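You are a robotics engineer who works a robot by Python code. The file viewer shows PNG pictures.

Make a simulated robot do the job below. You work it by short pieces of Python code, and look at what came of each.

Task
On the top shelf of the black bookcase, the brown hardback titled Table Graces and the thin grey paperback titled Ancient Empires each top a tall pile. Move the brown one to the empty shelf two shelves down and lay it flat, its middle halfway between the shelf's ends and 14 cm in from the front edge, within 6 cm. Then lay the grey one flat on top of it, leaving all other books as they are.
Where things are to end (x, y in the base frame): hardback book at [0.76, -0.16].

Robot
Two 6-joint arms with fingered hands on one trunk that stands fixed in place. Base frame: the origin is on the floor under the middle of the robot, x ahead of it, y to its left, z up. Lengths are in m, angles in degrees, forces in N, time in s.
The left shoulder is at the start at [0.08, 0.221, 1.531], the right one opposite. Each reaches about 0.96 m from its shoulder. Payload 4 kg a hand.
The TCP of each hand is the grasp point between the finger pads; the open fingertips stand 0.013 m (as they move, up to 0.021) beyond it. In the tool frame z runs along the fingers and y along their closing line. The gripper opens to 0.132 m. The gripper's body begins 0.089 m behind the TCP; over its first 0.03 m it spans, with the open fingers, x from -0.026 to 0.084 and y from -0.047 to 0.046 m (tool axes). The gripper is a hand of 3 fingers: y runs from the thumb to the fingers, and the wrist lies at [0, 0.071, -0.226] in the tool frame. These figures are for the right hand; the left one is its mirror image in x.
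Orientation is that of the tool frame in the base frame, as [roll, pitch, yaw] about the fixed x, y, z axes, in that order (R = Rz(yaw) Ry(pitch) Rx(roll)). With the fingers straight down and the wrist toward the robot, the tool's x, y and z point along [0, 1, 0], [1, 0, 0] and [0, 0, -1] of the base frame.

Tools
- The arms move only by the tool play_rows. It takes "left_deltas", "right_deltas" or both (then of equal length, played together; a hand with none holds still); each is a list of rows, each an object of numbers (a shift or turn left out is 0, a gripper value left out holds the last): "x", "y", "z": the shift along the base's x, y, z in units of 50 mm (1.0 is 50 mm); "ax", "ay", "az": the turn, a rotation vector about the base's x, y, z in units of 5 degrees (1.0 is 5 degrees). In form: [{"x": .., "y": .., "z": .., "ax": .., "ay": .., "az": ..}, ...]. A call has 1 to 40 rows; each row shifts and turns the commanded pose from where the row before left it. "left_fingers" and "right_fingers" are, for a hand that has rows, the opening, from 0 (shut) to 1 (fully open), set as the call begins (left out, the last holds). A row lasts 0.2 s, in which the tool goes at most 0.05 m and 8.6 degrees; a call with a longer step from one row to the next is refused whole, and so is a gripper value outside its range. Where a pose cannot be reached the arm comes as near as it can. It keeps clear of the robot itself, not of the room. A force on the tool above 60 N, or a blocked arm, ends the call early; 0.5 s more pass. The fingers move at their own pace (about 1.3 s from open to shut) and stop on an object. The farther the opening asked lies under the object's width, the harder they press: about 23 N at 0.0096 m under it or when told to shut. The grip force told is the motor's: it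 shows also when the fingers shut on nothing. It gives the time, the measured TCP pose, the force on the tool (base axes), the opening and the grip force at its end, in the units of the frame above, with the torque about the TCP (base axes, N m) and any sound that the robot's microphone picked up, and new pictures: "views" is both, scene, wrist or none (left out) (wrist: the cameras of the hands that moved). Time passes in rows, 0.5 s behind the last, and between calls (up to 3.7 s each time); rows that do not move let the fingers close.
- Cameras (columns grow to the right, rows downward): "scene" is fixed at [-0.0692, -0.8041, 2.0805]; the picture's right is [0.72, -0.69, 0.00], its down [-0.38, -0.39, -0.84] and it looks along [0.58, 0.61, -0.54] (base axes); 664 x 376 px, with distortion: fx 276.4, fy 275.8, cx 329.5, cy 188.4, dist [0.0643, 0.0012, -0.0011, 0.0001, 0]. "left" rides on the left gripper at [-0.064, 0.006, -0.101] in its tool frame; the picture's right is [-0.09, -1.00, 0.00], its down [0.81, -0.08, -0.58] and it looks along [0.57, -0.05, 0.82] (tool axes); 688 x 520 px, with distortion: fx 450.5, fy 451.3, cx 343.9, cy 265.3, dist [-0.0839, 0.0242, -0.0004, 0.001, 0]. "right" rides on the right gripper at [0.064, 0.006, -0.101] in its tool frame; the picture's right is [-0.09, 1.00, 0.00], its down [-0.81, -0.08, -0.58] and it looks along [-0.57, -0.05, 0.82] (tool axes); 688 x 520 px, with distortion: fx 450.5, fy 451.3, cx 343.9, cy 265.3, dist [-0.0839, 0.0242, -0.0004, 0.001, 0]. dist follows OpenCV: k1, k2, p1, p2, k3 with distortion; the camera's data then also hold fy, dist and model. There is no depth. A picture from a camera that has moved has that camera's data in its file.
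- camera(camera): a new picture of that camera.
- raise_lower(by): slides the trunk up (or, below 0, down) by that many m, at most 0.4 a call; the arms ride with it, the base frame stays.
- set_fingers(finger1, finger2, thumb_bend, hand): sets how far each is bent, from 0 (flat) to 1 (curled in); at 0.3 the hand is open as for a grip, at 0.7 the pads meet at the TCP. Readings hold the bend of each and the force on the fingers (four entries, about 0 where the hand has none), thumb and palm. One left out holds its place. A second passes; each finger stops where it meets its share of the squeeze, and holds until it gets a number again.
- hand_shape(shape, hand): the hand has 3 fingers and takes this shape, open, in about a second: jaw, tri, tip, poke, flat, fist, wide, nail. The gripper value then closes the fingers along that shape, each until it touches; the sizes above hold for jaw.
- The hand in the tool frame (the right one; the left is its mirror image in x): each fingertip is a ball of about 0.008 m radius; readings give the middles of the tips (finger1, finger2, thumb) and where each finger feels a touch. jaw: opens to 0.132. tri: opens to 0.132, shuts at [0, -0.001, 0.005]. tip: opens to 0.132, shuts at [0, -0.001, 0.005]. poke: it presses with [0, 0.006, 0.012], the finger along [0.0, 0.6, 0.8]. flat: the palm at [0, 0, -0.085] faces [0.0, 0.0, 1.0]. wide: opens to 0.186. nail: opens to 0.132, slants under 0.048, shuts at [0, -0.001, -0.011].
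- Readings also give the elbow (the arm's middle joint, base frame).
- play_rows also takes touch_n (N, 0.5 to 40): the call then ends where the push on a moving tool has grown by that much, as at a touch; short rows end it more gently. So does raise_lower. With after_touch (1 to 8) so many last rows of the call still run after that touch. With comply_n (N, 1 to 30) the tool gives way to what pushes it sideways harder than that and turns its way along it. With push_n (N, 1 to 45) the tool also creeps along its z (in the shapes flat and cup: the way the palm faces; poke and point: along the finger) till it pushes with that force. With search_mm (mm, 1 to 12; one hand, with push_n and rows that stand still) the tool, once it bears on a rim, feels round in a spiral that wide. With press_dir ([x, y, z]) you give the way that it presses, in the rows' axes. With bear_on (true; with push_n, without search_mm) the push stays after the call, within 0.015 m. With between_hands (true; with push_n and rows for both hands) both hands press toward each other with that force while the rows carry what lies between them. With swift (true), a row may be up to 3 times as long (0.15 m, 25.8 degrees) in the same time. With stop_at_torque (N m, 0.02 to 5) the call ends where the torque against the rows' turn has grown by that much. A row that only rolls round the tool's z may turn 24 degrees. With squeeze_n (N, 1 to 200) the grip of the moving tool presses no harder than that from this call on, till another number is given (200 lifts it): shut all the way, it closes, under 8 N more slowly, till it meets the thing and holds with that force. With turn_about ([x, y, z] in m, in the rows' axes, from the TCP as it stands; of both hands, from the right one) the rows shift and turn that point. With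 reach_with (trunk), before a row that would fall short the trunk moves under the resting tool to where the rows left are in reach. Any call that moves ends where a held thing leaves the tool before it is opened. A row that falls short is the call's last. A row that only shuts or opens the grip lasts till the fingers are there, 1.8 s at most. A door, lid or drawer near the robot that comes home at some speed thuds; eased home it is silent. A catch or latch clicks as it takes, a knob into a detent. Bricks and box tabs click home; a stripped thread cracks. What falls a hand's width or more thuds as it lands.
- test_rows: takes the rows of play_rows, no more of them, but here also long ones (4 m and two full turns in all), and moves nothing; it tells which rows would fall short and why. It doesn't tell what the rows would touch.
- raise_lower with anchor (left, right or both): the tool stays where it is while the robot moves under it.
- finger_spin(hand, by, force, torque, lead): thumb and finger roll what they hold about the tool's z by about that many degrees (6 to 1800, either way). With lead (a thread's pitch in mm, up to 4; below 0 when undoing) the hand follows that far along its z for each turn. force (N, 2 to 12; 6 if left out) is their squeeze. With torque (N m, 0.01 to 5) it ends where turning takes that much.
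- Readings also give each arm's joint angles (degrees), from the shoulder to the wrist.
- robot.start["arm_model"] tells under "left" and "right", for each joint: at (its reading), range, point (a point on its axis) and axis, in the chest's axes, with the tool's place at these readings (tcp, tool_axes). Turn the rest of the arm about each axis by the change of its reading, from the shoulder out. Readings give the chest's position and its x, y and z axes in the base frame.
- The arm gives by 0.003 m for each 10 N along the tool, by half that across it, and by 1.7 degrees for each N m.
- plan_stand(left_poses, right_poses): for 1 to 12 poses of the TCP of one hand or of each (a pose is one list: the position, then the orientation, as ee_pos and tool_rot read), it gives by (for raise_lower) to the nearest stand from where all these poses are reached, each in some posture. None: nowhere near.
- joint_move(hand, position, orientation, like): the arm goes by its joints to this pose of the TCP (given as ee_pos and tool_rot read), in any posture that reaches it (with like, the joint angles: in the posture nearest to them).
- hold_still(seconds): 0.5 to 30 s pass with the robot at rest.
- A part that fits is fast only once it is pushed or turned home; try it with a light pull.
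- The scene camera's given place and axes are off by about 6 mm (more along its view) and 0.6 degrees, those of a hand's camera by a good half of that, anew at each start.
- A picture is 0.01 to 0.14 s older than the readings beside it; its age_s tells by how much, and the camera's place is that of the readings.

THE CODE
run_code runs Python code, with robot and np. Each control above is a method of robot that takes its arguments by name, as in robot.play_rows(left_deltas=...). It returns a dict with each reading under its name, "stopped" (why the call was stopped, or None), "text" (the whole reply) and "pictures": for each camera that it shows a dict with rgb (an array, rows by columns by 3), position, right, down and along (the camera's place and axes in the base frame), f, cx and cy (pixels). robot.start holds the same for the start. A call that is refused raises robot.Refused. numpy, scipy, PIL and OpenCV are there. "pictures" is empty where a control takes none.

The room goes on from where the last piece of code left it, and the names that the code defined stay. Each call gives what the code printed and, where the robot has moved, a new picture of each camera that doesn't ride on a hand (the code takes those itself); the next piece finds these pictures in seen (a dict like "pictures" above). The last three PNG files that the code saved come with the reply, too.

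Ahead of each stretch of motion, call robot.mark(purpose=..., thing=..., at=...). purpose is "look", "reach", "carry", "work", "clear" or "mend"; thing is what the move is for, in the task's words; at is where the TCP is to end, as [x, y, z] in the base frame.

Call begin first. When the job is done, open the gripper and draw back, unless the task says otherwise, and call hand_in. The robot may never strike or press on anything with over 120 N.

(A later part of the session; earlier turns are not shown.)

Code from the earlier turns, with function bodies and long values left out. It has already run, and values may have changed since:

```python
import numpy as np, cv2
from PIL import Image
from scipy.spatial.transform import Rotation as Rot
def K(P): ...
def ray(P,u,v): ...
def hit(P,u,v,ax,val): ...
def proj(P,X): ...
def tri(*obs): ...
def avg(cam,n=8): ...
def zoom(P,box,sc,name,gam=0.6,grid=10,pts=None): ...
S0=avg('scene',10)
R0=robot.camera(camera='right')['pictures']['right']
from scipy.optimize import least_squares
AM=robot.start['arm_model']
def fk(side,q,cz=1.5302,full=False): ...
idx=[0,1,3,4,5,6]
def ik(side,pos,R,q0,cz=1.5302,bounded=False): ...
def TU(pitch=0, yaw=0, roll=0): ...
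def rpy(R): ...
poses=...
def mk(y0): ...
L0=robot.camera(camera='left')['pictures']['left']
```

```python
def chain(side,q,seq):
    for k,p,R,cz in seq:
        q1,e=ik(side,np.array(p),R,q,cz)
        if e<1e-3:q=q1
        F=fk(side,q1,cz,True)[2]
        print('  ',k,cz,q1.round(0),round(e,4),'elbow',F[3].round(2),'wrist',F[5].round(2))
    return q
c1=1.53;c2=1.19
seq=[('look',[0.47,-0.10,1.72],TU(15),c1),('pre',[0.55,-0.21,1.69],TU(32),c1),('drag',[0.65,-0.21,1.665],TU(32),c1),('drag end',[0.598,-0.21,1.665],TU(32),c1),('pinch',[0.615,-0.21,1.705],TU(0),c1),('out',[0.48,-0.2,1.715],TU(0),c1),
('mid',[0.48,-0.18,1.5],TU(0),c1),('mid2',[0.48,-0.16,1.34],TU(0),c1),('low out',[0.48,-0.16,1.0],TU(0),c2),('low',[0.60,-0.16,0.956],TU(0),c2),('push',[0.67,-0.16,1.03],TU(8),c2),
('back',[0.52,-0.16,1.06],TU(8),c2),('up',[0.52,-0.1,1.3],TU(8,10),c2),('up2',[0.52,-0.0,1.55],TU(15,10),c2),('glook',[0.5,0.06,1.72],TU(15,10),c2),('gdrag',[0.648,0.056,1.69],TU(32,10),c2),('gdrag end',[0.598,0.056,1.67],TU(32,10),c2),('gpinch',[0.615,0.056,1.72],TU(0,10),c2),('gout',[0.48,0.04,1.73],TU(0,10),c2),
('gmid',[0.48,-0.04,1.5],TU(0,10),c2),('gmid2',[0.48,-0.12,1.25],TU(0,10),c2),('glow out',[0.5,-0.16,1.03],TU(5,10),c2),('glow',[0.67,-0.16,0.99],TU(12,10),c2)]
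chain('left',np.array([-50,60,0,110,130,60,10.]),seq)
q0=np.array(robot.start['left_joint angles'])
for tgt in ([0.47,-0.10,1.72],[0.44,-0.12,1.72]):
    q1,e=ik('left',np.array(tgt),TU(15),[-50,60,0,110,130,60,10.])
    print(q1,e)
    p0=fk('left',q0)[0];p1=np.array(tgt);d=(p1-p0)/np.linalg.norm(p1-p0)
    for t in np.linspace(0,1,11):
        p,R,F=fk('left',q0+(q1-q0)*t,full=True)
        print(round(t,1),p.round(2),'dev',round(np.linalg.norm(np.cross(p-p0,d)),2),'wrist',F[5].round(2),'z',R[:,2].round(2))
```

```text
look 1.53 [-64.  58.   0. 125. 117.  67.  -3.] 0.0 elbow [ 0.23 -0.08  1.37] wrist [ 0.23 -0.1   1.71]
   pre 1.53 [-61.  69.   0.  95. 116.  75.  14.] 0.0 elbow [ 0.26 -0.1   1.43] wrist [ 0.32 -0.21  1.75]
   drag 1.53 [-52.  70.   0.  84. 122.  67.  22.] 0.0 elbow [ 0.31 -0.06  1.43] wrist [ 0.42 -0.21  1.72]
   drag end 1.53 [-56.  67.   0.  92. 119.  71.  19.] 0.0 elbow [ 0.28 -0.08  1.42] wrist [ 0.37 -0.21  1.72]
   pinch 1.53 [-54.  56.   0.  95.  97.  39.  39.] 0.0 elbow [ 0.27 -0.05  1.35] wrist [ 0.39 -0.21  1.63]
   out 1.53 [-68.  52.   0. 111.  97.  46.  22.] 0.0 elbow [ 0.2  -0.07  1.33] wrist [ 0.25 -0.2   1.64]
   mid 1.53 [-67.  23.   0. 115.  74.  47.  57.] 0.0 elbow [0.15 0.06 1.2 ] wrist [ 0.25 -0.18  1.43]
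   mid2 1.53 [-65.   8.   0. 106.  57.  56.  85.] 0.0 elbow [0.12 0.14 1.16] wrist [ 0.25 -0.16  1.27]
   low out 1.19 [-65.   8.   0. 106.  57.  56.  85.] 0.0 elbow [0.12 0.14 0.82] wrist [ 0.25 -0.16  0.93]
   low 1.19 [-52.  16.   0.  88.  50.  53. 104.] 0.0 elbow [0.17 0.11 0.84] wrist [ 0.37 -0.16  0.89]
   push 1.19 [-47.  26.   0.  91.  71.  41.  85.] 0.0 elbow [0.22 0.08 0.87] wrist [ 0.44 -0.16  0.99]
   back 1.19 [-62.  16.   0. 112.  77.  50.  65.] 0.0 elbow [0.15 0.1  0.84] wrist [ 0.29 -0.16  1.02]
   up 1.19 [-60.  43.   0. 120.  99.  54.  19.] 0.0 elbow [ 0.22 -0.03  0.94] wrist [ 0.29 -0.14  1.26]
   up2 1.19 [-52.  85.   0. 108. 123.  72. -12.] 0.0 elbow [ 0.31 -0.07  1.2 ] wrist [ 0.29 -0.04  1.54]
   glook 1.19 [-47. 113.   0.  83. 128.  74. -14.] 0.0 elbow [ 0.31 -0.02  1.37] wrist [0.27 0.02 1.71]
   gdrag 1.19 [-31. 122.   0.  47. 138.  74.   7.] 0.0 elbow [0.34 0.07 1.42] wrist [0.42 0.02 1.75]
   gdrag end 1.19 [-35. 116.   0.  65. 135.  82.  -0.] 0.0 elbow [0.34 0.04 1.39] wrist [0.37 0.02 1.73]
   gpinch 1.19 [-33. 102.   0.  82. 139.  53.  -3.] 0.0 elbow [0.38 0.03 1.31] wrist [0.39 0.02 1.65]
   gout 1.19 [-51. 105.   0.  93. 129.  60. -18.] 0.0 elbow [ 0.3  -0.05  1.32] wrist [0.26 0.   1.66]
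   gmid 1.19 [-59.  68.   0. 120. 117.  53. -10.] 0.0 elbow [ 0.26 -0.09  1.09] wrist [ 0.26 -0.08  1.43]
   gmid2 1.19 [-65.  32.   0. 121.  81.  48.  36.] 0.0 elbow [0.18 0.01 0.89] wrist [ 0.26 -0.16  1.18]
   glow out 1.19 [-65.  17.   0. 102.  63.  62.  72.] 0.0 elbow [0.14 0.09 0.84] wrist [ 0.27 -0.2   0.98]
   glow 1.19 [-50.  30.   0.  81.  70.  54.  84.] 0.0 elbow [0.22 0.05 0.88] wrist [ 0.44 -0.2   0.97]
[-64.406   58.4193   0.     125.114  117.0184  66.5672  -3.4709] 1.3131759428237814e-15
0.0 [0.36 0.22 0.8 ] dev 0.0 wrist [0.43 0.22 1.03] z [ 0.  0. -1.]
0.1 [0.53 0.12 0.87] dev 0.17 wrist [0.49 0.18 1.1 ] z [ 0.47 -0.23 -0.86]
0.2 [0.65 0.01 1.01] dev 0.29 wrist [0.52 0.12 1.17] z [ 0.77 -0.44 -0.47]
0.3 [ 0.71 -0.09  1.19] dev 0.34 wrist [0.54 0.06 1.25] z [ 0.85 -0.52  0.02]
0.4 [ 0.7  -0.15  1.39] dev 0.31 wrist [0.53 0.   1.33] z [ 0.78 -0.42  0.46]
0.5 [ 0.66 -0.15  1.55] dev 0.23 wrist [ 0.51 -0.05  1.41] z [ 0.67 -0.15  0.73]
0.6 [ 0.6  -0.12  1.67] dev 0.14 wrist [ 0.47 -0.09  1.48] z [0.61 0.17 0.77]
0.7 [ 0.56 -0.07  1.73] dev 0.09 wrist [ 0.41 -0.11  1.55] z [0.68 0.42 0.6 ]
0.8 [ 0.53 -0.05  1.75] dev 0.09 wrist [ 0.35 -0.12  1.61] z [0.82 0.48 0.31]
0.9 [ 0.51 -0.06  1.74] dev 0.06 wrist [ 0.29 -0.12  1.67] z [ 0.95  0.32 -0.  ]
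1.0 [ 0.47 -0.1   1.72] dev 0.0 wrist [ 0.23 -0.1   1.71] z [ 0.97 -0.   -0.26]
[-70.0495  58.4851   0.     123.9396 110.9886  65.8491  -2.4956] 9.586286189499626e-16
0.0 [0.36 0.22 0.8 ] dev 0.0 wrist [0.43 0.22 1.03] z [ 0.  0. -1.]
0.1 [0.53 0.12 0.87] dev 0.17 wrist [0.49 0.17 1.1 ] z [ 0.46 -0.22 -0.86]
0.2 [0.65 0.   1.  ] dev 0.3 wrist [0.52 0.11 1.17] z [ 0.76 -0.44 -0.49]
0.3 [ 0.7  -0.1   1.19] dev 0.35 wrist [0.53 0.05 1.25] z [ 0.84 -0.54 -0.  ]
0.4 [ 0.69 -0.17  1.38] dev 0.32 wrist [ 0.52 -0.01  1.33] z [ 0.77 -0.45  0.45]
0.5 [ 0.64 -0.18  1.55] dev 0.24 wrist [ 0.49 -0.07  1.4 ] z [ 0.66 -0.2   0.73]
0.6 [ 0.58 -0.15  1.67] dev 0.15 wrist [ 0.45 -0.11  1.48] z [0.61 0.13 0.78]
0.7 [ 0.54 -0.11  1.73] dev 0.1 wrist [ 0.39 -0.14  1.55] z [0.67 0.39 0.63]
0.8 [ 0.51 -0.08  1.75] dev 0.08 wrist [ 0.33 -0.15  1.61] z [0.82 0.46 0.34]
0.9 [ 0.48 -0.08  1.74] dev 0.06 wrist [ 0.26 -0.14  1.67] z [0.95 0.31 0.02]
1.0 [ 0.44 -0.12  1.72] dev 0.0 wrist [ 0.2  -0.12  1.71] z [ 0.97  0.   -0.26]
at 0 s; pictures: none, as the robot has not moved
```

```python
from scipy.interpolate import BSpline
from scipy.optimize import minimize
q0=np.array(robot.start['left_joint angles'],float)
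LOOK=(np.array([0.50,-0.13,1.715]),TU(18,0))
q1,e=ik('left',*LOOK,[-50,60,0,110,130,60,10.]);print(q1,e)
handpts=np.array([[0,0.08,0.013],[0,-0.08,0.013],[-0.085,0,-0.1],[0.03,0,-0.1],[0,0,0]])
RF=fk('right',robot.start['right_joint angles'],full=True)
def segd(p,a,b):
    t=np.clip((p-a)@(b-a)/((b-a)@(b-a)),0,1);return np.linalg.norm(p-a-t*(b-a))
def path(x,n):
    C=np.vstack([q0[idx],x.reshape(-1,6),q1[idx]]);k=len(C)-1
    sp=BSpline(np.r_[[0]*(k+1),[1]*(k+1)],C,k)
    Q=np.zeros((n,7));Q[:,idx]=sp(np.linspace(0,1,n));return Q
rg=np.array(AM['left']['range'])
def res(x):
    Q=path(x,17);F=[fk('left',q,full=True) for q in Q];r=[]
    for i in range(1,len(Q)):
        r+=list((F[i][0]-F[i-1][0])/0.05)
        r+=list(Rot.from_matrix(F[i][1]@F[i-1][1].T).as_rotvec()/0.15)
        r+=list((Q[i]-Q[i-1])[idx]/14.)
    for q,(p,R,J) in zip(Q,F):
        H=p+handpts@R.T
        r+=list(np.maximum(H[:,0]-(0.50 if p[2]<1.55 else 0.555),0)*150)
        for h in list(H)+[J[5]]:
            r.append(max(0,0.2-min(segd(h,RF[2][1],RF[2][3]),segd(h,RF[2][3],RF[2][5])))*150)
            r.append(max(0,0.255-h[0])*150)
        r+=list(np.maximum(q-rg[:,1]+5,0)[[0,1,3,4,6]])
    return np.array(r)
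x0=np.concatenate([(q0+(q1-q0)*t)[idx] for t in (.25,.5,.75)])
sol=least_squares(res,x0,max_nfev=40,diff_step=None)
Q=path(sol.x,21)
for q in Q:
    p,R,F=fk('left',q,full=True);print(q.round(0),p.round(2),'w',F[5].round(2),'z',R[:,2].round(2),'maxx',(p+handpts@R.T)[:,0].max().round(2))
```

```text
[-62.3934  60.2468   0.     117.4101 116.7406  66.9306   2.2591] 1.1827960006075424e-15
[   0.   -1.    0.   75.    0. -115.    0.] [0.36 0.22 0.8 ] w [0.43 0.22 1.03] z [ 0.  0. -1.] maxx 0.44
[   4.   -4.    0.   84.   10. -113.    3.] [0.38 0.2  0.82] w [0.42 0.24 1.05] z [ 0.13 -0.13 -0.98] maxx 0.46
[   6.   -9.    0.   91.   20. -108.    6.] [0.39 0.18 0.85] w [0.39 0.26 1.07] z [ 0.28 -0.22 -0.93] maxx 0.47
[   7.  -13.    0.   98.   30. -102.   10.] [0.4  0.16 0.87] w [0.37 0.26 1.09] z [ 0.42 -0.29 -0.86] maxx 0.47
[  6. -18.   0. 104.  39. -95.  14.] [0.41 0.13 0.91] w [0.34 0.25 1.1 ] z [ 0.55 -0.33 -0.77] maxx 0.48
[  4. -22.   0. 109.  47. -86.  18.] [0.42 0.11 0.94] w [0.32 0.24 1.11] z [ 0.66 -0.35 -0.67] maxx 0.48
[  0. -25.   0. 114.  56. -76.  22.] [0.42 0.08 0.99] w [0.29 0.22 1.13] z [ 0.75 -0.36 -0.56] maxx 0.48
[ -4. -28.   0. 118.  63. -66.  25.] [0.43 0.06 1.03] w [0.28 0.21 1.14] z [ 0.82 -0.35 -0.46] maxx 0.48
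[ -9. -30.   0. 122.  71. -55.  28.] [0.44 0.05 1.08] w [0.27 0.19 1.16] z [ 0.87 -0.33 -0.36] maxx 0.48
[-15. -30.   0. 125.  77. -45.  29.] [0.45 0.04 1.13] w [0.26 0.17 1.18] z [ 0.91 -0.31 -0.26] maxx 0.48
[-21. -30.   0. 128.  83. -34.  30.] [0.45 0.02 1.18] w [0.26 0.15 1.2 ] z [ 0.94 -0.29 -0.18] maxx 0.48
[-28. -28.   0. 130.  89. -23.  29.] [0.46 0.01 1.23] w [0.26 0.13 1.22] z [ 0.96 -0.25 -0.1 ] maxx 0.49
[-34. -24.   0. 132.  93. -12.  28.] [ 0.47 -0.01  1.27] w [0.26 0.1  1.24] z [ 0.98 -0.22 -0.03] maxx 0.5
[-41. -19.   0. 134.  97.  -2.  26.] [ 0.47 -0.03  1.32] w [0.26 0.06 1.27] z [ 0.98 -0.18  0.02] maxx 0.5
[-47. -12.   0. 135. 101.   8.  23.] [ 0.48 -0.05  1.37] w [0.26 0.03 1.31] z [ 0.99 -0.14  0.04] maxx 0.5
[-52.  -3.   0. 135. 104.  18.  20.] [ 0.48 -0.07  1.42] w [ 0.26 -0.01  1.35] z [ 0.99 -0.09  0.05] maxx 0.5
[-57.   7.   0. 134. 107.  28.  16.] [ 0.48 -0.1   1.47] w [ 0.26 -0.05  1.4 ] z [ 1.   -0.05  0.02] maxx 0.5
[-60.  18.   0. 132. 110.  37.  12.] [ 0.48 -0.12  1.52] w [ 0.26 -0.09  1.46] z [ 1.   -0.02 -0.03] maxx 0.5
[-63.  31.   0. 129. 112.  47.   8.] [ 0.49 -0.13  1.58] w [ 0.25 -0.12  1.53] z [ 0.99  0.   -0.11] maxx 0.51
[-63.  45.   0. 124. 114.  57.   5.] [ 0.49 -0.14  1.64] w [ 0.26 -0.13  1.62] z [ 0.98  0.01 -0.2 ] maxx 0.52
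[-62.  60.   0. 117. 117.  67.   2.] [ 0.5  -0.13  1.72] w [ 0.26 -0.13  1.72] z [ 0.95  0.   -0.31] maxx 0.54
at 0 s; pictures: none, as the robot has not moved
```

```python
def pose_of(r,side='left'):
    return np.array(r[side+'_ee_pos'],float),Rot.from_euler('xyz',r[side+'_tool_rot'],degrees=True).as_matrix()
def to_rows(poses):
    rows=[]
    for (p0,R0_),(p1,R1_) in zip(poses[:-1],poses[1:]):
        d=(p1-p0)/0.05;w=np.degrees(Rot.from_matrix(R1_@R0_.T).as_rotvec())/5
        rows.append(dict(x=float(d[0]),y=float(d[1]),z=float(d[2]),ax=float(w[0]),ay=float(w[1]),az=float(w[2])))
    return rows
Qd=path(sol.x,401);Fd=[fk('left',q) for q in Qd]
s=[0]
for a,b in zip(Fd[:-1],Fd[1:]):
    s.append(s[-1]+max(np.linalg.norm(b[0]-a[0])/0.05,np.degrees(Rot.from_matrix(b[1]@a[1].T).magnitude())/8.6))
s=np.array(s);print(s[-1])
w=np.r_[0.35,0.7,np.ones(27),0.7,0.35];cs=np.r_[0,np.cumsum(w)]/w.sum()*s[-1]
ii=np.searchsorted(s,cs-1e-9).clip(0,400)
poses=[Fd[i] for i in ii];poses[0]=pose_of(robot.start)
print([round(Qd[i][5]) for i in ii])
rows_up=to_rows(poses)
print(max(np.linalg.norm([r['x'],r['y'],r['z']]) for r in rows_up),max(np.linalg.norm([r['ax'],r['ay'],r['az']])*5 for r in rows_up))
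t=robot.test_rows(left_deltas=rows_up);print(t)
```

```text
25.041965179335037
[-115, -114, -114, -112, -110, -107, -103, -98, -93, -88, -82, -76, -69, -62, -55, -47, -39, -31, -23, -14, -5, 3, 11, 19, 27, 34, 41, 48, 55, 61, 65, 67]
0.8997739591915151 7.910777992239154
{'stopped': None, 'text': 'every row is in reach\nleft fingertips at the last pose, as now bent (base frame): [[0.48, -0.118, 1.644], [0.48, -0.142, 1.644], [0.525, -0.13, 1.786]]', 'every row is in reach': '', 'left fingertips at the last pose, as now bent (base frame)': [[0.48, -0.118, 1.644], [0.48, -0.142, 1.644], [0.525, -0.13, 1.786]], 'pictures': {}}
at 0 s; pictures: scene
```

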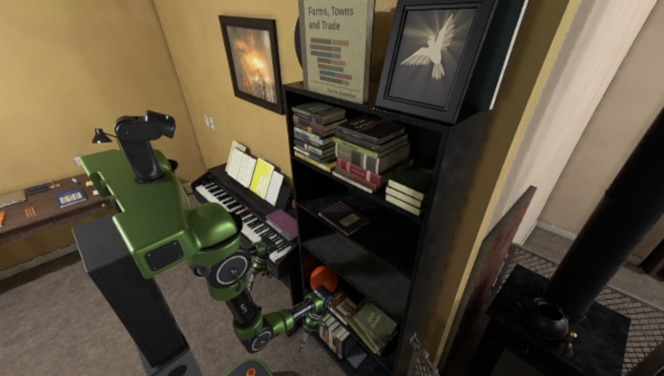

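```python
def show(r,side='left'):
    print('stopped',r['stopped'],'t',r['time_s'])
    for k in ('ee_pos','tool_rot','contact_force','wrist_torque','finger_gap','gripper_force','bend','finger forces','fingertips','joint angles'):
        print(' ',k,r.get(side+'_'+k))
    print('  chest',r.get('chest position'))
    for k in r:
        if not k.startswith(('left_','right_','chest','trunk')) and k not in('text','pictures','stopped','time_s'): print('  *',k,r[k])
robot.mark(purpose='reach',thing='brown hardback Table Graces',at=[0.50,-0.13,1.715])
r=robot.play_rows(left_deltas=rows_up)
show(r)
L1=avg('left',4)
def upright(P,name,sc=2,gam=0.6):
    a=(255*(np.clip(P['rgb'],0,255)/255.)**gam).astype(np.uint8)
    Image.fromarray(a).resize((int(688*sc),int(520*sc)),Image.BICUBIC).save(name)
upright(L1,'a.png')
print({k:v for k,v in L1.items() if k!='rgb'})
```

```text
stopped None t 7.6
  ee_pos [0.5008, -0.1319, 1.7153]
  tool_rot [-108.1, 0.1, -89.9]
  contact_force [0.3, -0.3, 0.7]
  wrist_torque [-0.01, -0.02, -0.04]
  finger_gap 0.1319
  gripper_force 0.2
  bend [0.3, 0.3, 0.3]
  finger forces [0.0, 0.0, 0.1, 0.0, 0.1, 0.0]
  fingertips [[-0.0125, 0.074, 0.0045], [0.0124, 0.0742, 0.0047], [-0.0008, -0.0749, 0.0043]]
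  joint angles [-62.8, 60.6, 0.0, 117.5, 116.4, 67.2, 1.8]
  chest [0.0033, -0.0007, 1.5291]
  * left joints allow a turn about the tool's z of [80.0, -100.0]
{'position': array([ 0.4025, -0.0677,  1.741 ]), 'right': array([0.3118, 0.0906, 0.9459]), 'down': array([-0.5219, -0.8155,  0.2501]), 'along': array([ 0.794 , -0.5717, -0.207 ]), 'f': 450.5, 'cx': 343.9, 'cy': 265.3, 'fy': 451.3, 'dist': array([-0.0839,  0.0242, -0.0004,  0.001 ,  0.    ]), 'model': 'radial', 'age_s': 0.039}
at 8 s; pictures: scene, a.png
```

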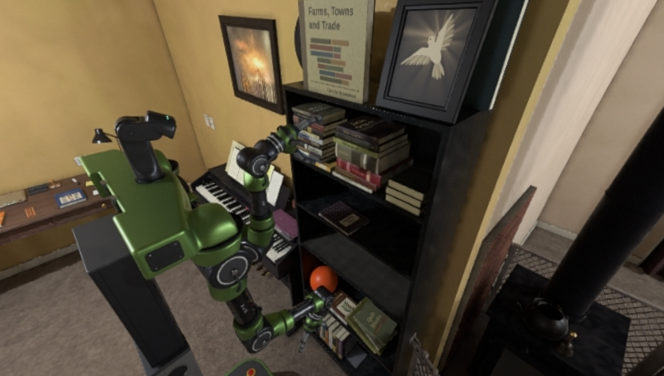

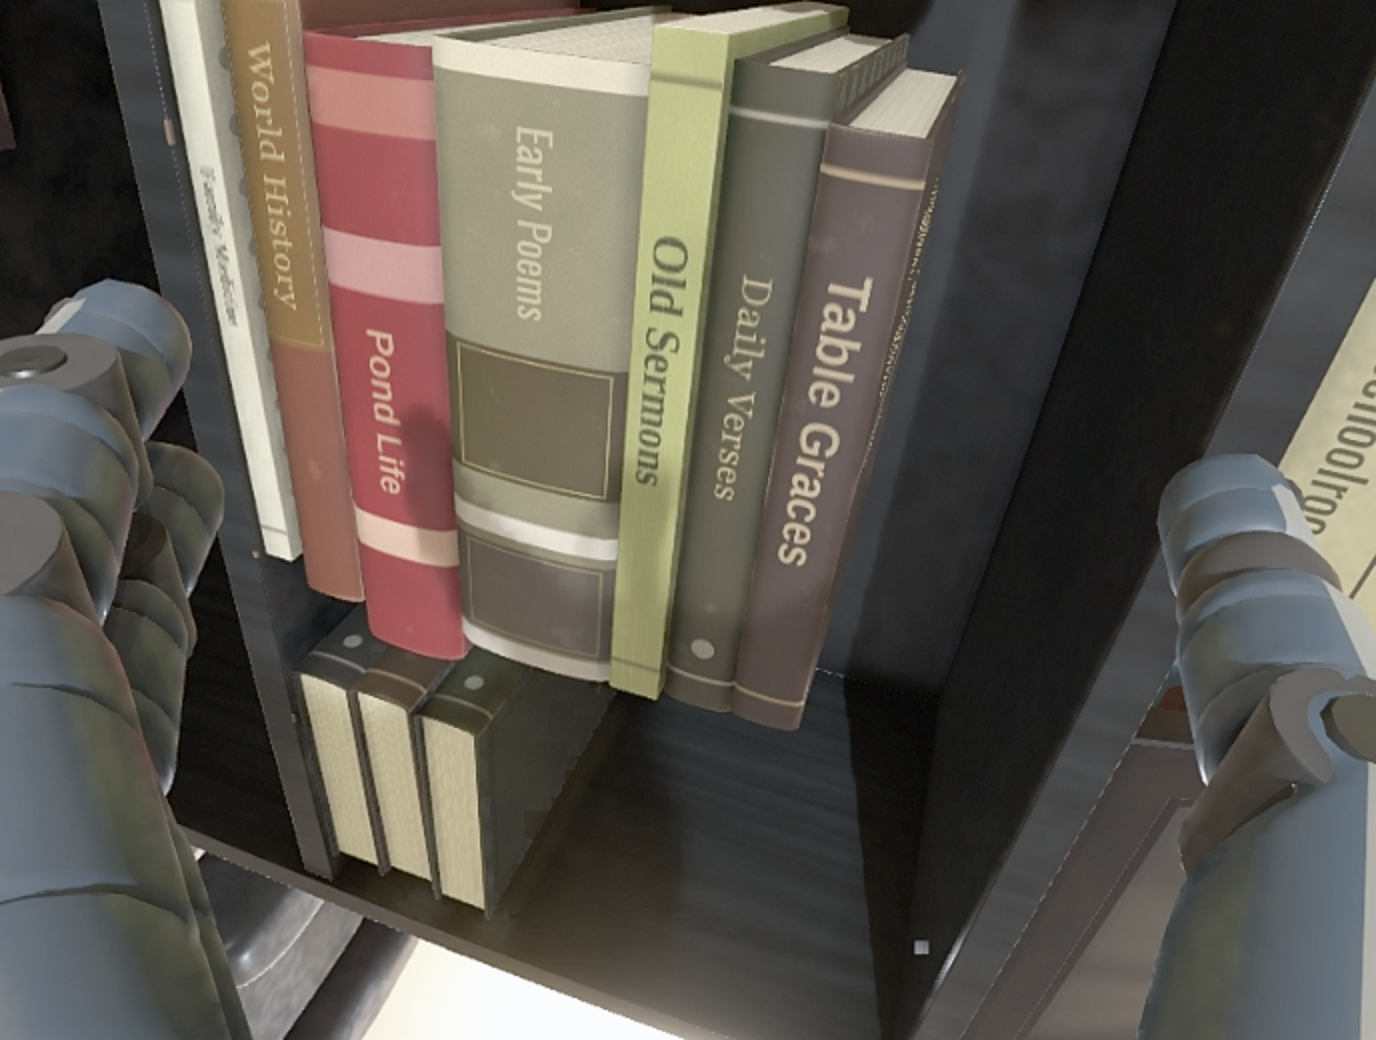

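```python
obs={'brown TFL':((932,138),(335.5,126)),'brown TFR':((801,727),(378.5,138.5)),'brown BFR':((733,712),(378.5,144.5)),'brown TBL':((964,72),(362,114.5)),
'green TFL':((728,28),(332.5,135.7)),'green TFR':((660,699),(377.5,152.5)),'green BFR':((610,691),(377.5,157.8)),
'white TFR':((300,556),(372,190)),'white BFR':((272,561),(371.5,193.3)),
'small TFL':((478,728),(388.3,178.5)),'small TFR':((488,912),(423.5,193)),'small BFL':((300,675),(384.8,199.5)),'shelf R':((335,880),(422,220))}
for k,(a,b) in obs.items():
    X,e=tri((L1,a[0]/2-.25,a[1]/2-.25),(S0,*b));print(k,X,e)
for uv in [(1376,50),(1200,455),(1130,590),(915,1040),(100,0),(165,0),(305,870)]:
    print(uv,hit(L1,uv[0]/2,uv[1]/2,0,0.62))
zoom(L1,(300,0,500,130),6,'a.png',0.6,10)
zoom(L1,(280,270,460,390),6,'b.png',0.6,10)
S1=avg('scene',6);zoom(S1,(230,90,350,200),9,'c.png',0.55,10,pts=proj(S1,np.array(r['left_ee_pos'])+np.array(r['left_fingertips'])@pose_of(r)[1].T))
```

```text
brown TFL [ 0.6249 -0.1072  1.7234] [0.0066, 0.0066]
brown TFR [ 0.6298 -0.3024  1.7279] [0.0027, 0.0027]
brown BFR [ 0.6305 -0.3046  1.705 ] [0.0005, 0.0005]
brown TBL [ 0.7754 -0.1059  1.7264] [0.0017, 0.0017]
green TFL [ 0.629  -0.0893  1.6753] [0.0028, 0.0028]
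green TFR [ 0.6275 -0.3062  1.6779] [0.0008, 0.0008]
green BFR [ 0.6268 -0.309   1.6591] [0.0004, 0.0004]
white TFR [ 0.6331 -0.2956  1.5199] [0.0005, 0.0005]
white BFR [ 0.6283 -0.2984  1.509 ] [0.0007, 0.0007]
small TFL [ 0.6306 -0.3594  1.5986] [0.001, 0.001]
small TFR [ 0.6273 -0.4908  1.6017] [0.0019, 0.0019]
small BFL [ 0.6266 -0.3593  1.5127] [0.0004, 0.0004]
shelf R [ 0.6211 -0.5083  1.5104] [0.0006, 0.0006]
(1376, 50) [ 0.62   -0.0739  1.8086]
(1200, 455) [ 0.62   -0.1634  1.8098]
(1130, 590) [ 0.62   -0.2059  1.8082]
(915, 1040) [ 0.62   -0.4572  1.8111]
(100, 0) [ 0.62   -0.0983  1.4961]
(165, 0) [ 0.62   -0.0965  1.5201]
(305, 870) [ 0.62   -0.5096  1.4912]
at 8 s; pictures: a.png, b.png, c.png
```

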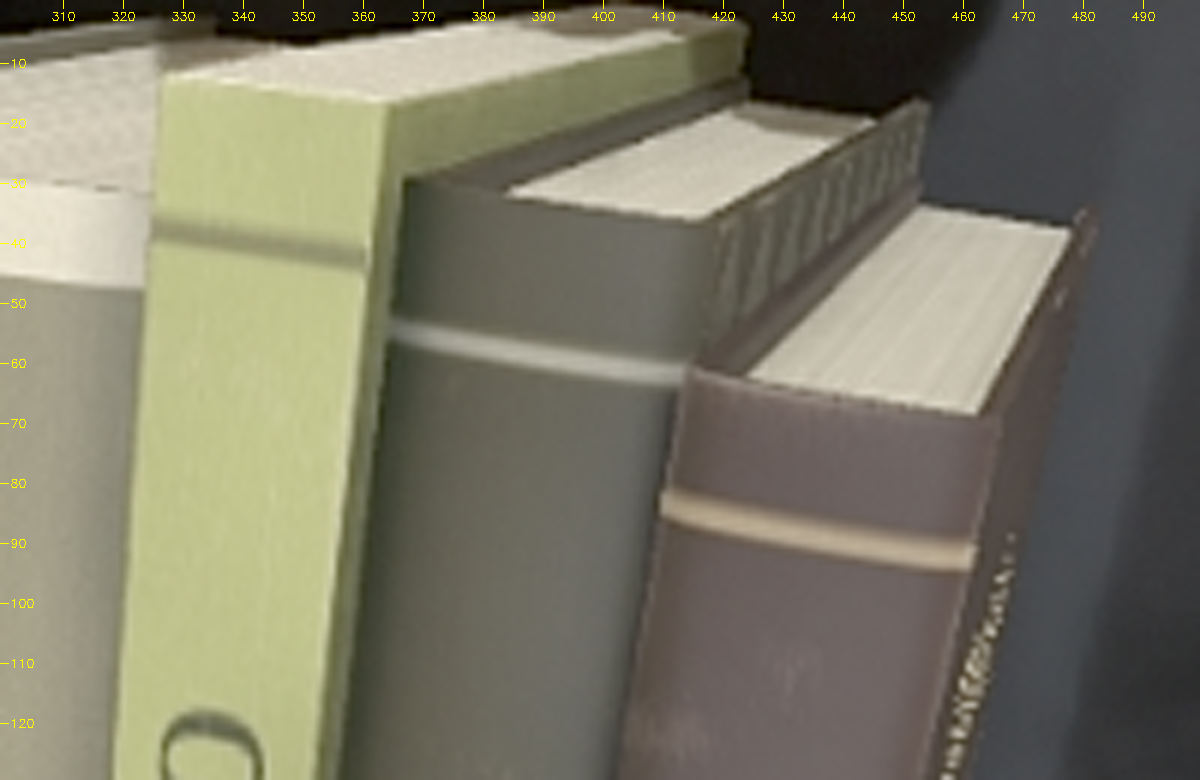

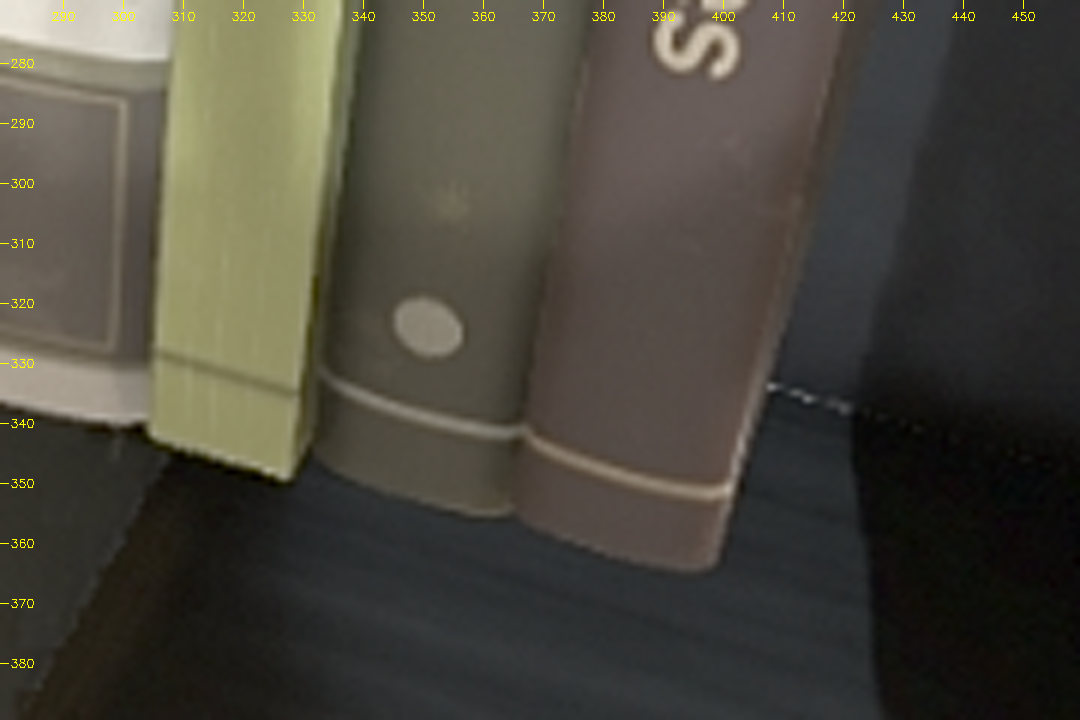

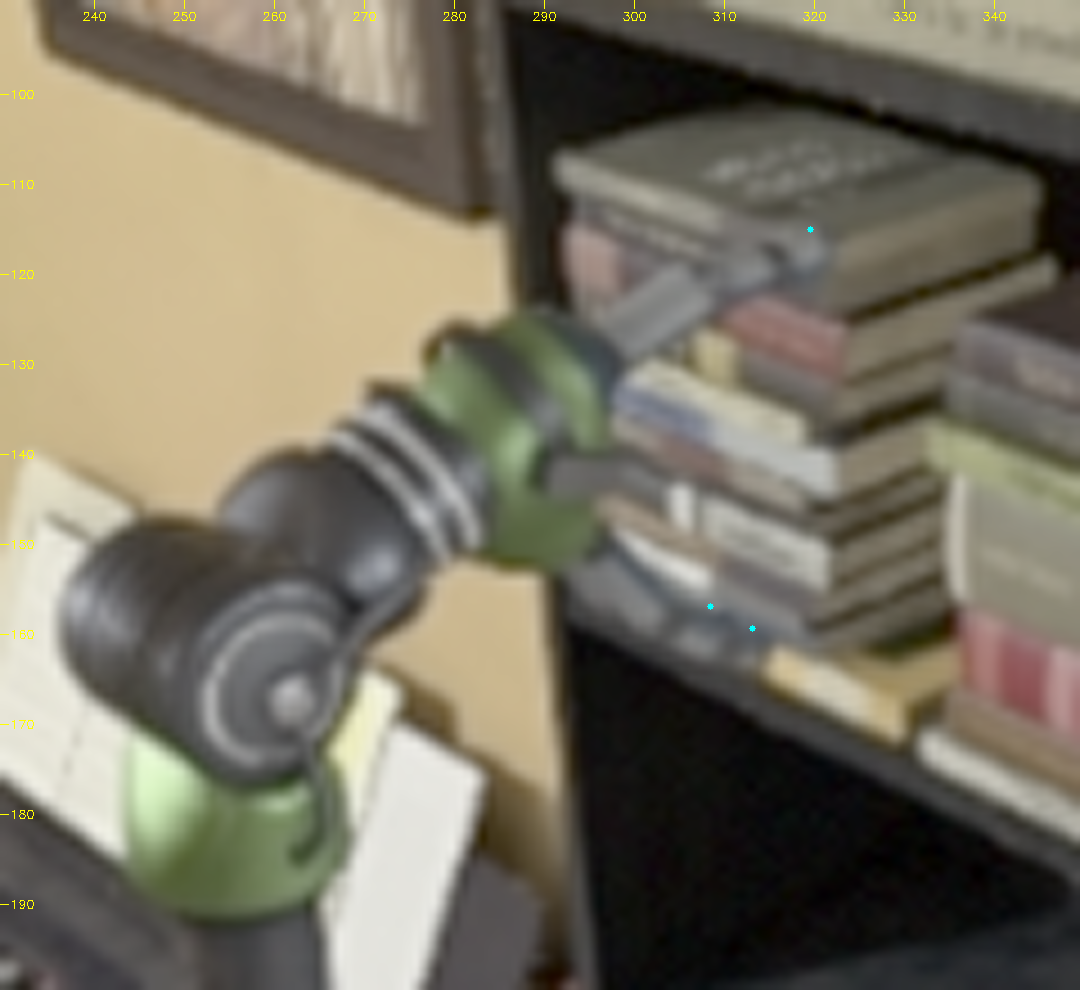

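```python
def toolcam(P,r):
    p,R=pose_of(r);Q=dict(P)
    Q['position']=R.T@(P['position']-p)
    for k in('right','down','along'):Q[k]=R.T@P[k]
    return Q
T1=toolcam(L1,r);print(T1['position'])
print('thumb')
for uv,x in [((1230,455),0),((1158,515),0),((1180,620),0),((1205,780),0),((1182,860),-0.003),((1140,1040),0),((1355,725),-0.011),((1295,510),-0.009)]:
    print(uv,hit(T1,uv[0]/2,uv[1]/2,0,x))
print('finger1')
for uv,x in [((115,282),-0.0125),((190,345),-0.0125),((140,480),-0.0125),((105,620),-0.0125),((175,780),-0.0125),((40,358),-0.0235),((15,545),-0.0235)]:
    print(uv,hit(T1,uv[0]/2,uv[1]/2,0,x))
print(proj(T1,r['left_fingertips'])*2)
```

```text
[-0.0644  0.0062 -0.1013]
thumb
(1230, 455) [ 0.    -0.089  0.024]
(1158, 515) [ 0.     -0.067   0.0034]
(1180, 620) [ 0.     -0.0593 -0.0203]
(1205, 780) [ 0.     -0.0505 -0.0451]
(1182, 860) [-0.003  -0.0415 -0.0567]
(1140, 1040) [ 0.     -0.0333 -0.0705]
(1355, 725) [-0.011  -0.059  -0.0475]
(1295, 510) [-0.009  -0.0777 -0.0071]
finger1
(115, 282) [-0.0125  0.0877  0.0256]
(190, 345) [-0.0125  0.0671  0.0061]
(140, 480) [-0.0125  0.0576 -0.0258]
(105, 620) [-0.0125  0.0502 -0.0466]
(175, 780) [-0.0125  0.0372 -0.062 ]
(40, 358) [-0.0235  0.067  -0.0219]
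(15, 545) [-0.0235  0.0513 -0.0512]
[[ 132.8211  346.5346]
 [ 175.0551  505.22  ]
 [1208.4516  511.256 ]]
at 8 s; pictures: none, as the robot has not moved
```

```python
from scipy.interpolate import PchipInterpolator, CubicSpline
TH=np.array([-0.0008,-0.0749,0.0043])
def at_pt(pt,R,off): return (np.array(pt,float)-R@np.array(off),R)
def smooth(way,vmax=0.04,wmax=7.0,ease=(0.35,0.7),kind='pchip'):
    Ps=np.array([w[0] for w in way],float);Rr=way[0][1]
    Ws=np.array([Rot.from_matrix(w[1]@Rr.T).as_rotvec() for w in way])
    d=np.maximum(np.linalg.norm(np.diff(Ps,axis=0),axis=1)/vmax,np.degrees(np.linalg.norm(np.diff(Ws,axis=0),axis=1))/wmax)
    t=np.r_[0,np.cumsum(d)]
    f=PchipInterpolator(t,np.hstack([Ps,Ws]))
    tt=np.linspace(0,t[-1],600);Y=f(tt)
    s=np.r_[0,np.cumsum(np.maximum(np.linalg.norm(np.diff(Y[:,:3],axis=0),axis=1)/vmax,np.degrees(np.linalg.norm(np.diff(Y[:,3:],axis=0),axis=1))/wmax))]
    n=max(0,int(np.ceil(s[-1]-2*sum(ease))))
    w=np.r_[ease,np.ones(n),ease[::-1]];cs=np.r_[0,np.cumsum(w)]/w.sum()*s[-1]
    Y=f(np.interp(cs,s,tt))
    return [(y[:3],Rot.from_rotvec(y[3:]).as_matrix()@Rr) for y in Y]
def tips(r):
    p,R=pose_of(r);return p+np.array(r['left_fingertips'])@R.T
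way=[pose_of(r),at_pt([0.60,-0.192,1.766],TU(32),TH),at_pt([0.66,-0.204,1.757],TU(35),TH),at_pt([0.687,-0.204,1.749],TU(35),TH)]
ps=smooth(way,0.03,6)
for p,R in ps: print((p+R@TH).round(3),(p+R@np.array([0,0.074,0.005])).round(3))
rows=to_rows(ps);t=robot.test_rows(left_deltas=rows);print(t['text'])
if 'every row is in reach' in t['text']:
    robot.mark(purpose='reach',thing='brown hardback Table Graces',at=[float(v) for v in at_pt([0.687,-0.204,1.737],TU(35),TH)[0]])
    r=robot.play_rows(left_deltas=rows);show(r);print(tips(r))
    L2=avg('left',3);upright(L2,'a.png');r2=r
    if r['stopped'] is None:
        r=robot.play_rows(left_deltas=[dict(z=-0.07)]*7,touch_n=2.5);show(r);print(tips(r))
        L3=avg('left',3);upright(L3,'b.png')
```

```text
[ 0.528 -0.131  1.785] [ 0.483 -0.132  1.643]
[ 0.535 -0.14   1.783] [ 0.485 -0.141  1.643]
[ 0.55  -0.157  1.779] [ 0.49  -0.157  1.642]
[ 0.574 -0.178  1.772] [ 0.503 -0.178  1.641]
[ 0.601 -0.192  1.766] [ 0.522 -0.193  1.639]
[ 0.63  -0.2    1.761] [ 0.547 -0.201  1.638]
[ 0.659 -0.204  1.757] [ 0.574 -0.205  1.635]
[ 0.678 -0.204  1.752] [ 0.593 -0.205  1.63 ]
[ 0.687 -0.204  1.749] [ 0.602 -0.205  1.627]
every row is in reach
left fingertips at the last pose, as now bent (base frame): [[0.6, -0.191, 1.627], [0.599, -0.215, 1.627], [0.684, -0.202, 1.749]]
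stopped None t 9.6
  ee_pos [0.6381, -0.2031, 1.6898]
  tool_rot [-125.0, -0.3, -89.8]
  contact_force [0.5, 0.8, -0.4]
  wrist_torque [0.01, 0.0, 0.0]
  finger_gap 0.1319
  gripper_force 0.1
  bend [0.3, 0.3, 0.3]
  finger forces [0.0, 0.0, 0.0, 0.0, 0.0, 0.1]
  fingertips [[-0.0125, 0.074, 0.0045], [0.0124, 0.0742, 0.0047], [-0.0008, -0.0749, 0.0043]]
  joint angles [-52.1, 73.6, 0.0, 84.1, 124.0, 71.7, 18.8]
  chest [0.0039, -0.0014, 1.5306]
  * left joints allow a turn about the tool's z of [50.0, -90.0]
[[ 0.5993 -0.1911  1.6265]
 [ 0.5994 -0.216   1.6264]
 [ 0.6846 -0.2018  1.7487]]
stopped stopped in row 7 (left hand): the force on the tool changed by as much as was asked; the commanded pose now lies on the row's line, as far along as the tool got t 11.4
  ee_pos [0.6381, -0.2025, 1.6764]
  tool_rot [-124.7, -0.3, -90.0]
  contact_force [0.9, -1.2, 3.7]
  wrist_torque [0.03, -0.18, -0.04]
  finger_gap 0.1314
  gripper_force 0.0
  bend [0.3, 0.3, 0.3]
  finger forces [0.0, 0.0, 0.1, 0.0, 3.4, 0.0]
  fingertips [[-0.0125, 0.074, 0.0045], [0.0124, 0.0742, 0.0047], [0.0004, -0.0761, 0.0023]]
  joint angles [-52.0, 71.4, 0.0, 86.0, 123.9, 71.2, 19.1]
  chest [0.0035, -0.0017, 1.5306]
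  * left joints allow a turn about the tool's z of [50.0, -90.0]
  * stopped in row 7 (left hand) the force on the tool changed by as much as was asked; the commanded pose now lies on the row's line, as far along as the tool got
[[ 0.5997 -0.1903  1.6129]
 [ 0.5997 -0.2152  1.6128]
 [ 0.6833 -0.2026  1.7377]]
at 11 s; pictures: scene, a.png, b.png
```

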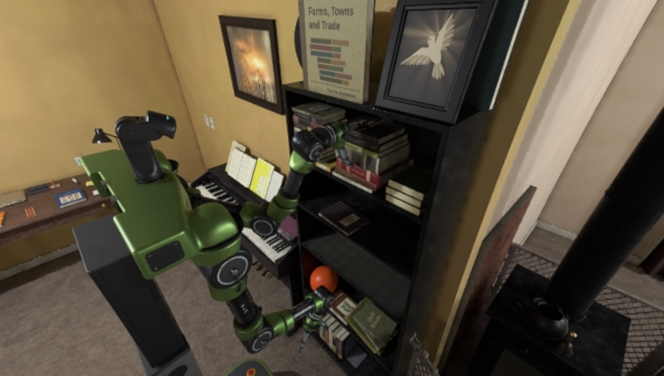

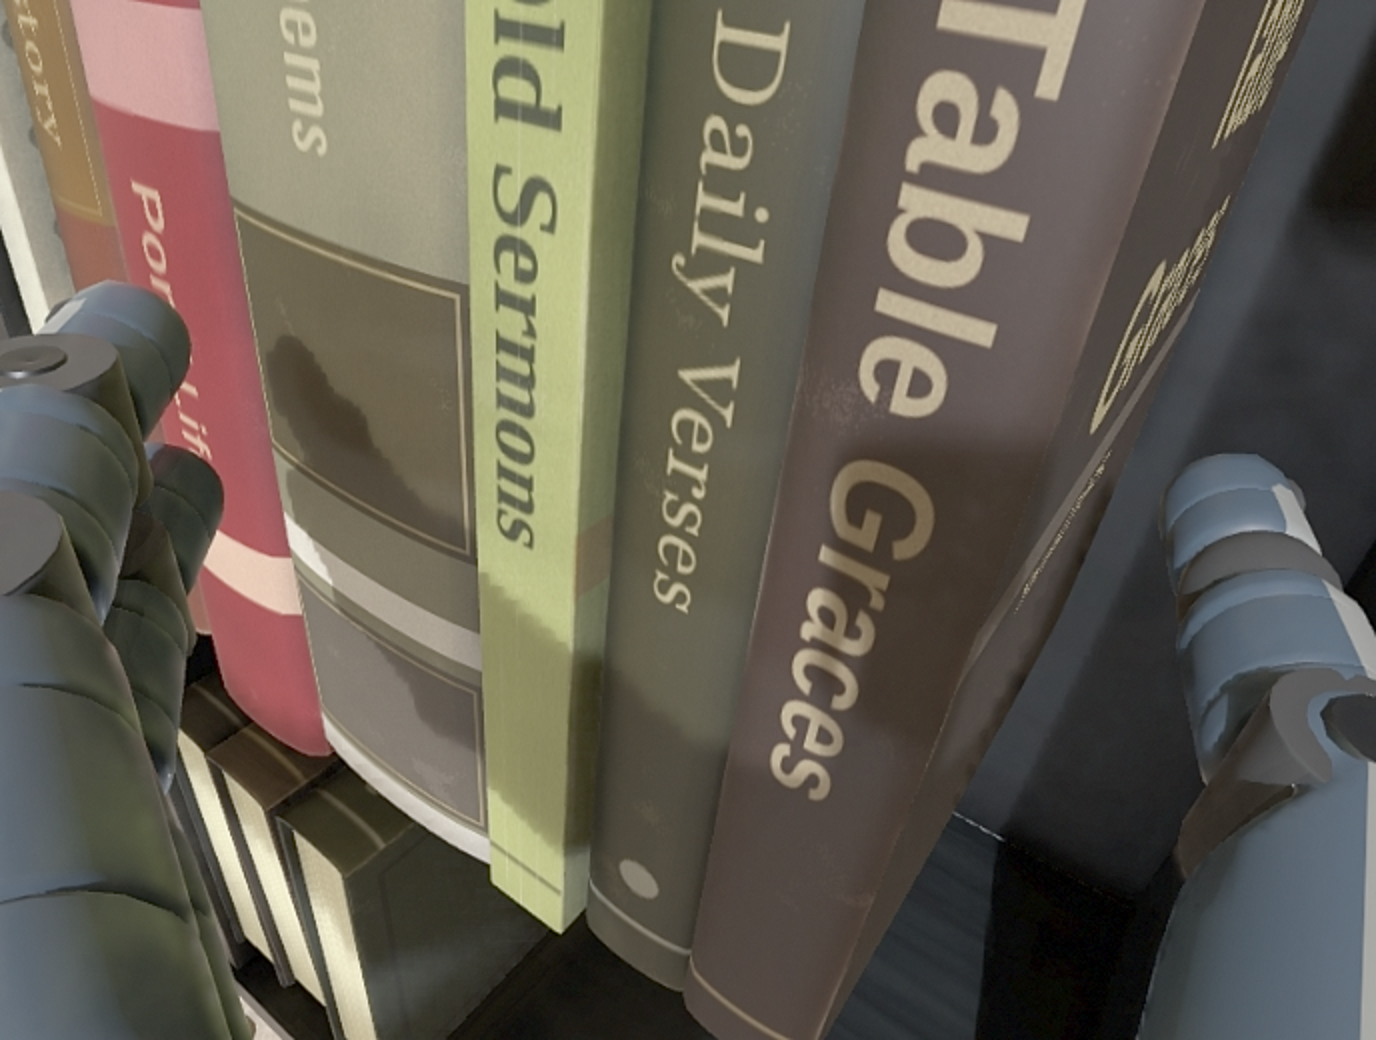

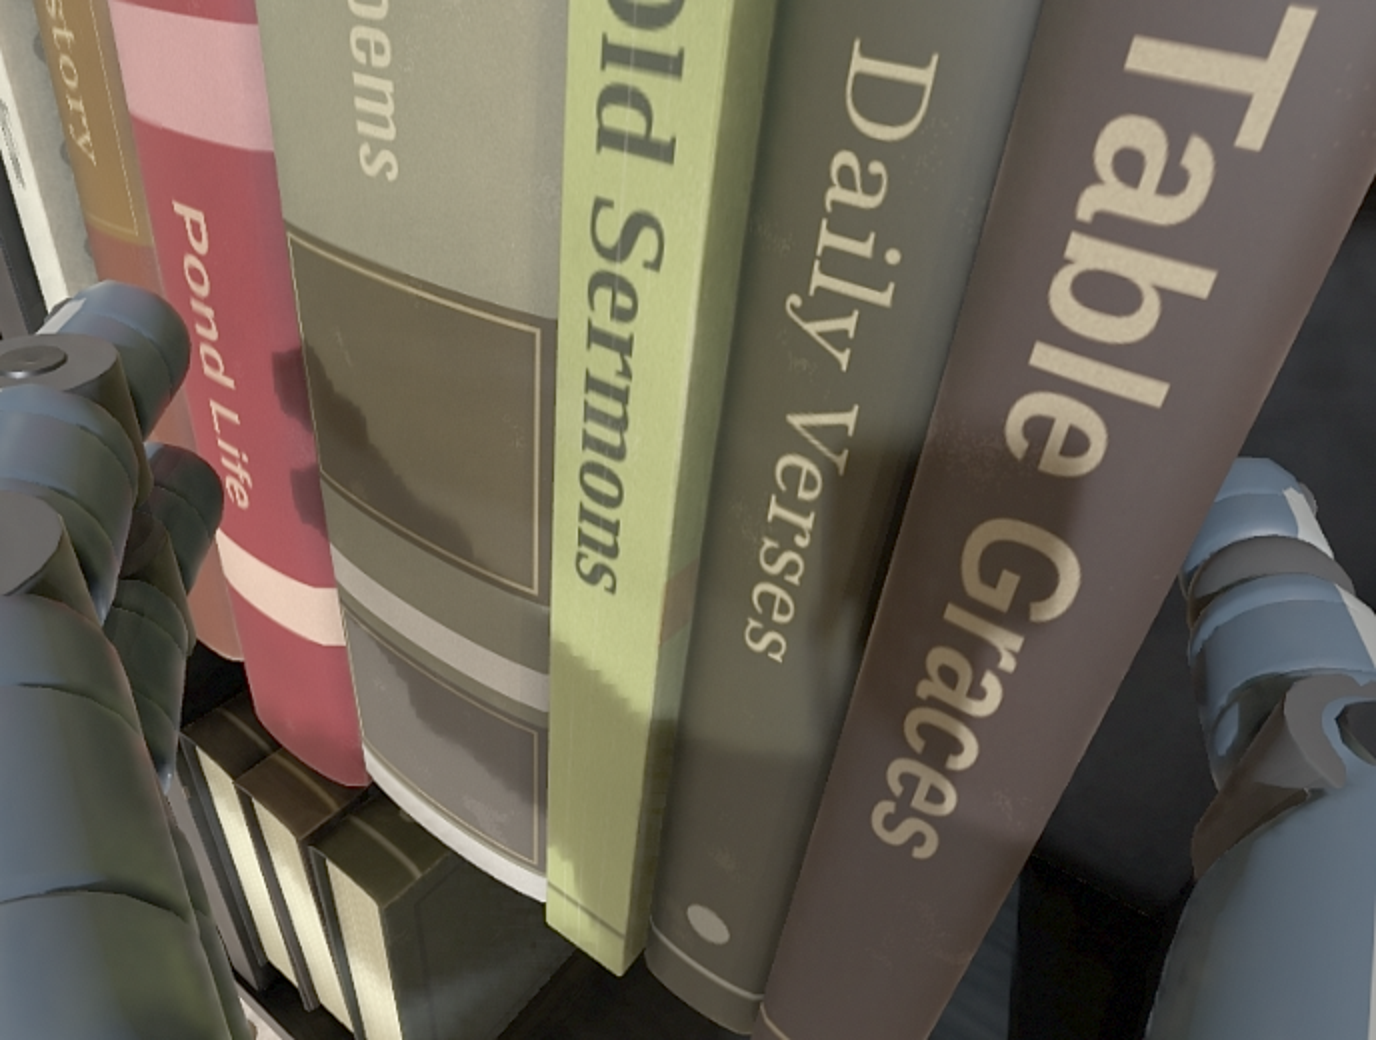

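```python
print('dot',tri((L1,351,324),(L2,319.3,438.7),(L3,353.8,461.8)))
print('green',tri((L1,327.7,349.3),(L2,279.8,465.8),(L3,310.8,487.3)))
print('brown T',tri((L1,412.5,143.5),(L2,459,28),(L3,562,33.5)))
print('D',tri((L1,371,138),(L2,357,5.5),(L3,426.5,19.5)))
robot.mark(purpose='work',thing='brown hardback Table Graces (draw it out over the pile edge)',at=[0.586,-0.203,1.672])
r=robot.play_rows(left_deltas=[dict(x=0)]*3+[dict(x=-0.05)]+[dict(x=-0.09)]*4,push_n=8,press_dir=[0,0,-1],bear_on=True);show(r);print(tips(r))
L4=avg('left',3)
zoom(L4,(0,0,688,520),2,'a.png',0.6,0,pts=proj(L4,[tri((L1,351,324),(L2,319.3,438.7),(L3,353.8,461.8))[0],tri((L1,327.7,349.3),(L2,279.8,465.8),(L3,310.8,487.3))[0],tri((L1,371,138),(L2,357,5.5),(L3,426.5,19.5))[0]]))
```

```text
dot (array([ 0.6293, -0.2781,  1.6932]), [0.0018, 0.0002, 0.0017])
green (array([ 0.6249, -0.3043,  1.6796]), [0.0018, 0.0001, 0.0019])
brown T (array([ 0.6303, -0.1463,  1.7121]), [0.0014, 0.0022, 0.0025])
D (array([ 0.6339, -0.1477,  1.6887]), [0.0009, 0.0005, 0.0014])
stopped None t 13.7
  ee_pos [0.6193, -0.2012, 1.6744]
  tool_rot [-124.5, 0.1, -89.8]
  contact_force [5.9, -0.1, 8.2]
  wrist_torque [0.0, -0.11, -0.01]
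  finger_gap 0.1317
  gripper_force 0.1
  bend [0.3, 0.3, 0.29]
  finger forces [0.1, 0.0, 0.1, 0.1, 8.7, 0.0]
  fingertips [[-0.0125, 0.074, 0.0045], [0.0124, 0.0742, 0.0047], [0.0003, -0.0773, 0.0035]]
  joint angles [-53.8, 70.2, 0.0, 89.1, 122.6, 72.6, 17.5]
  chest [0.0042, -0.0011, 1.5306]
  * left joints allow a turn about the tool's z of [50.0, -80.0]
[[ 0.5811 -0.1887  1.6109]
 [ 0.5812 -0.2136  1.6106]
 [ 0.666  -0.2014  1.7361]]
at 14 s; pictures: scene, a.png
```

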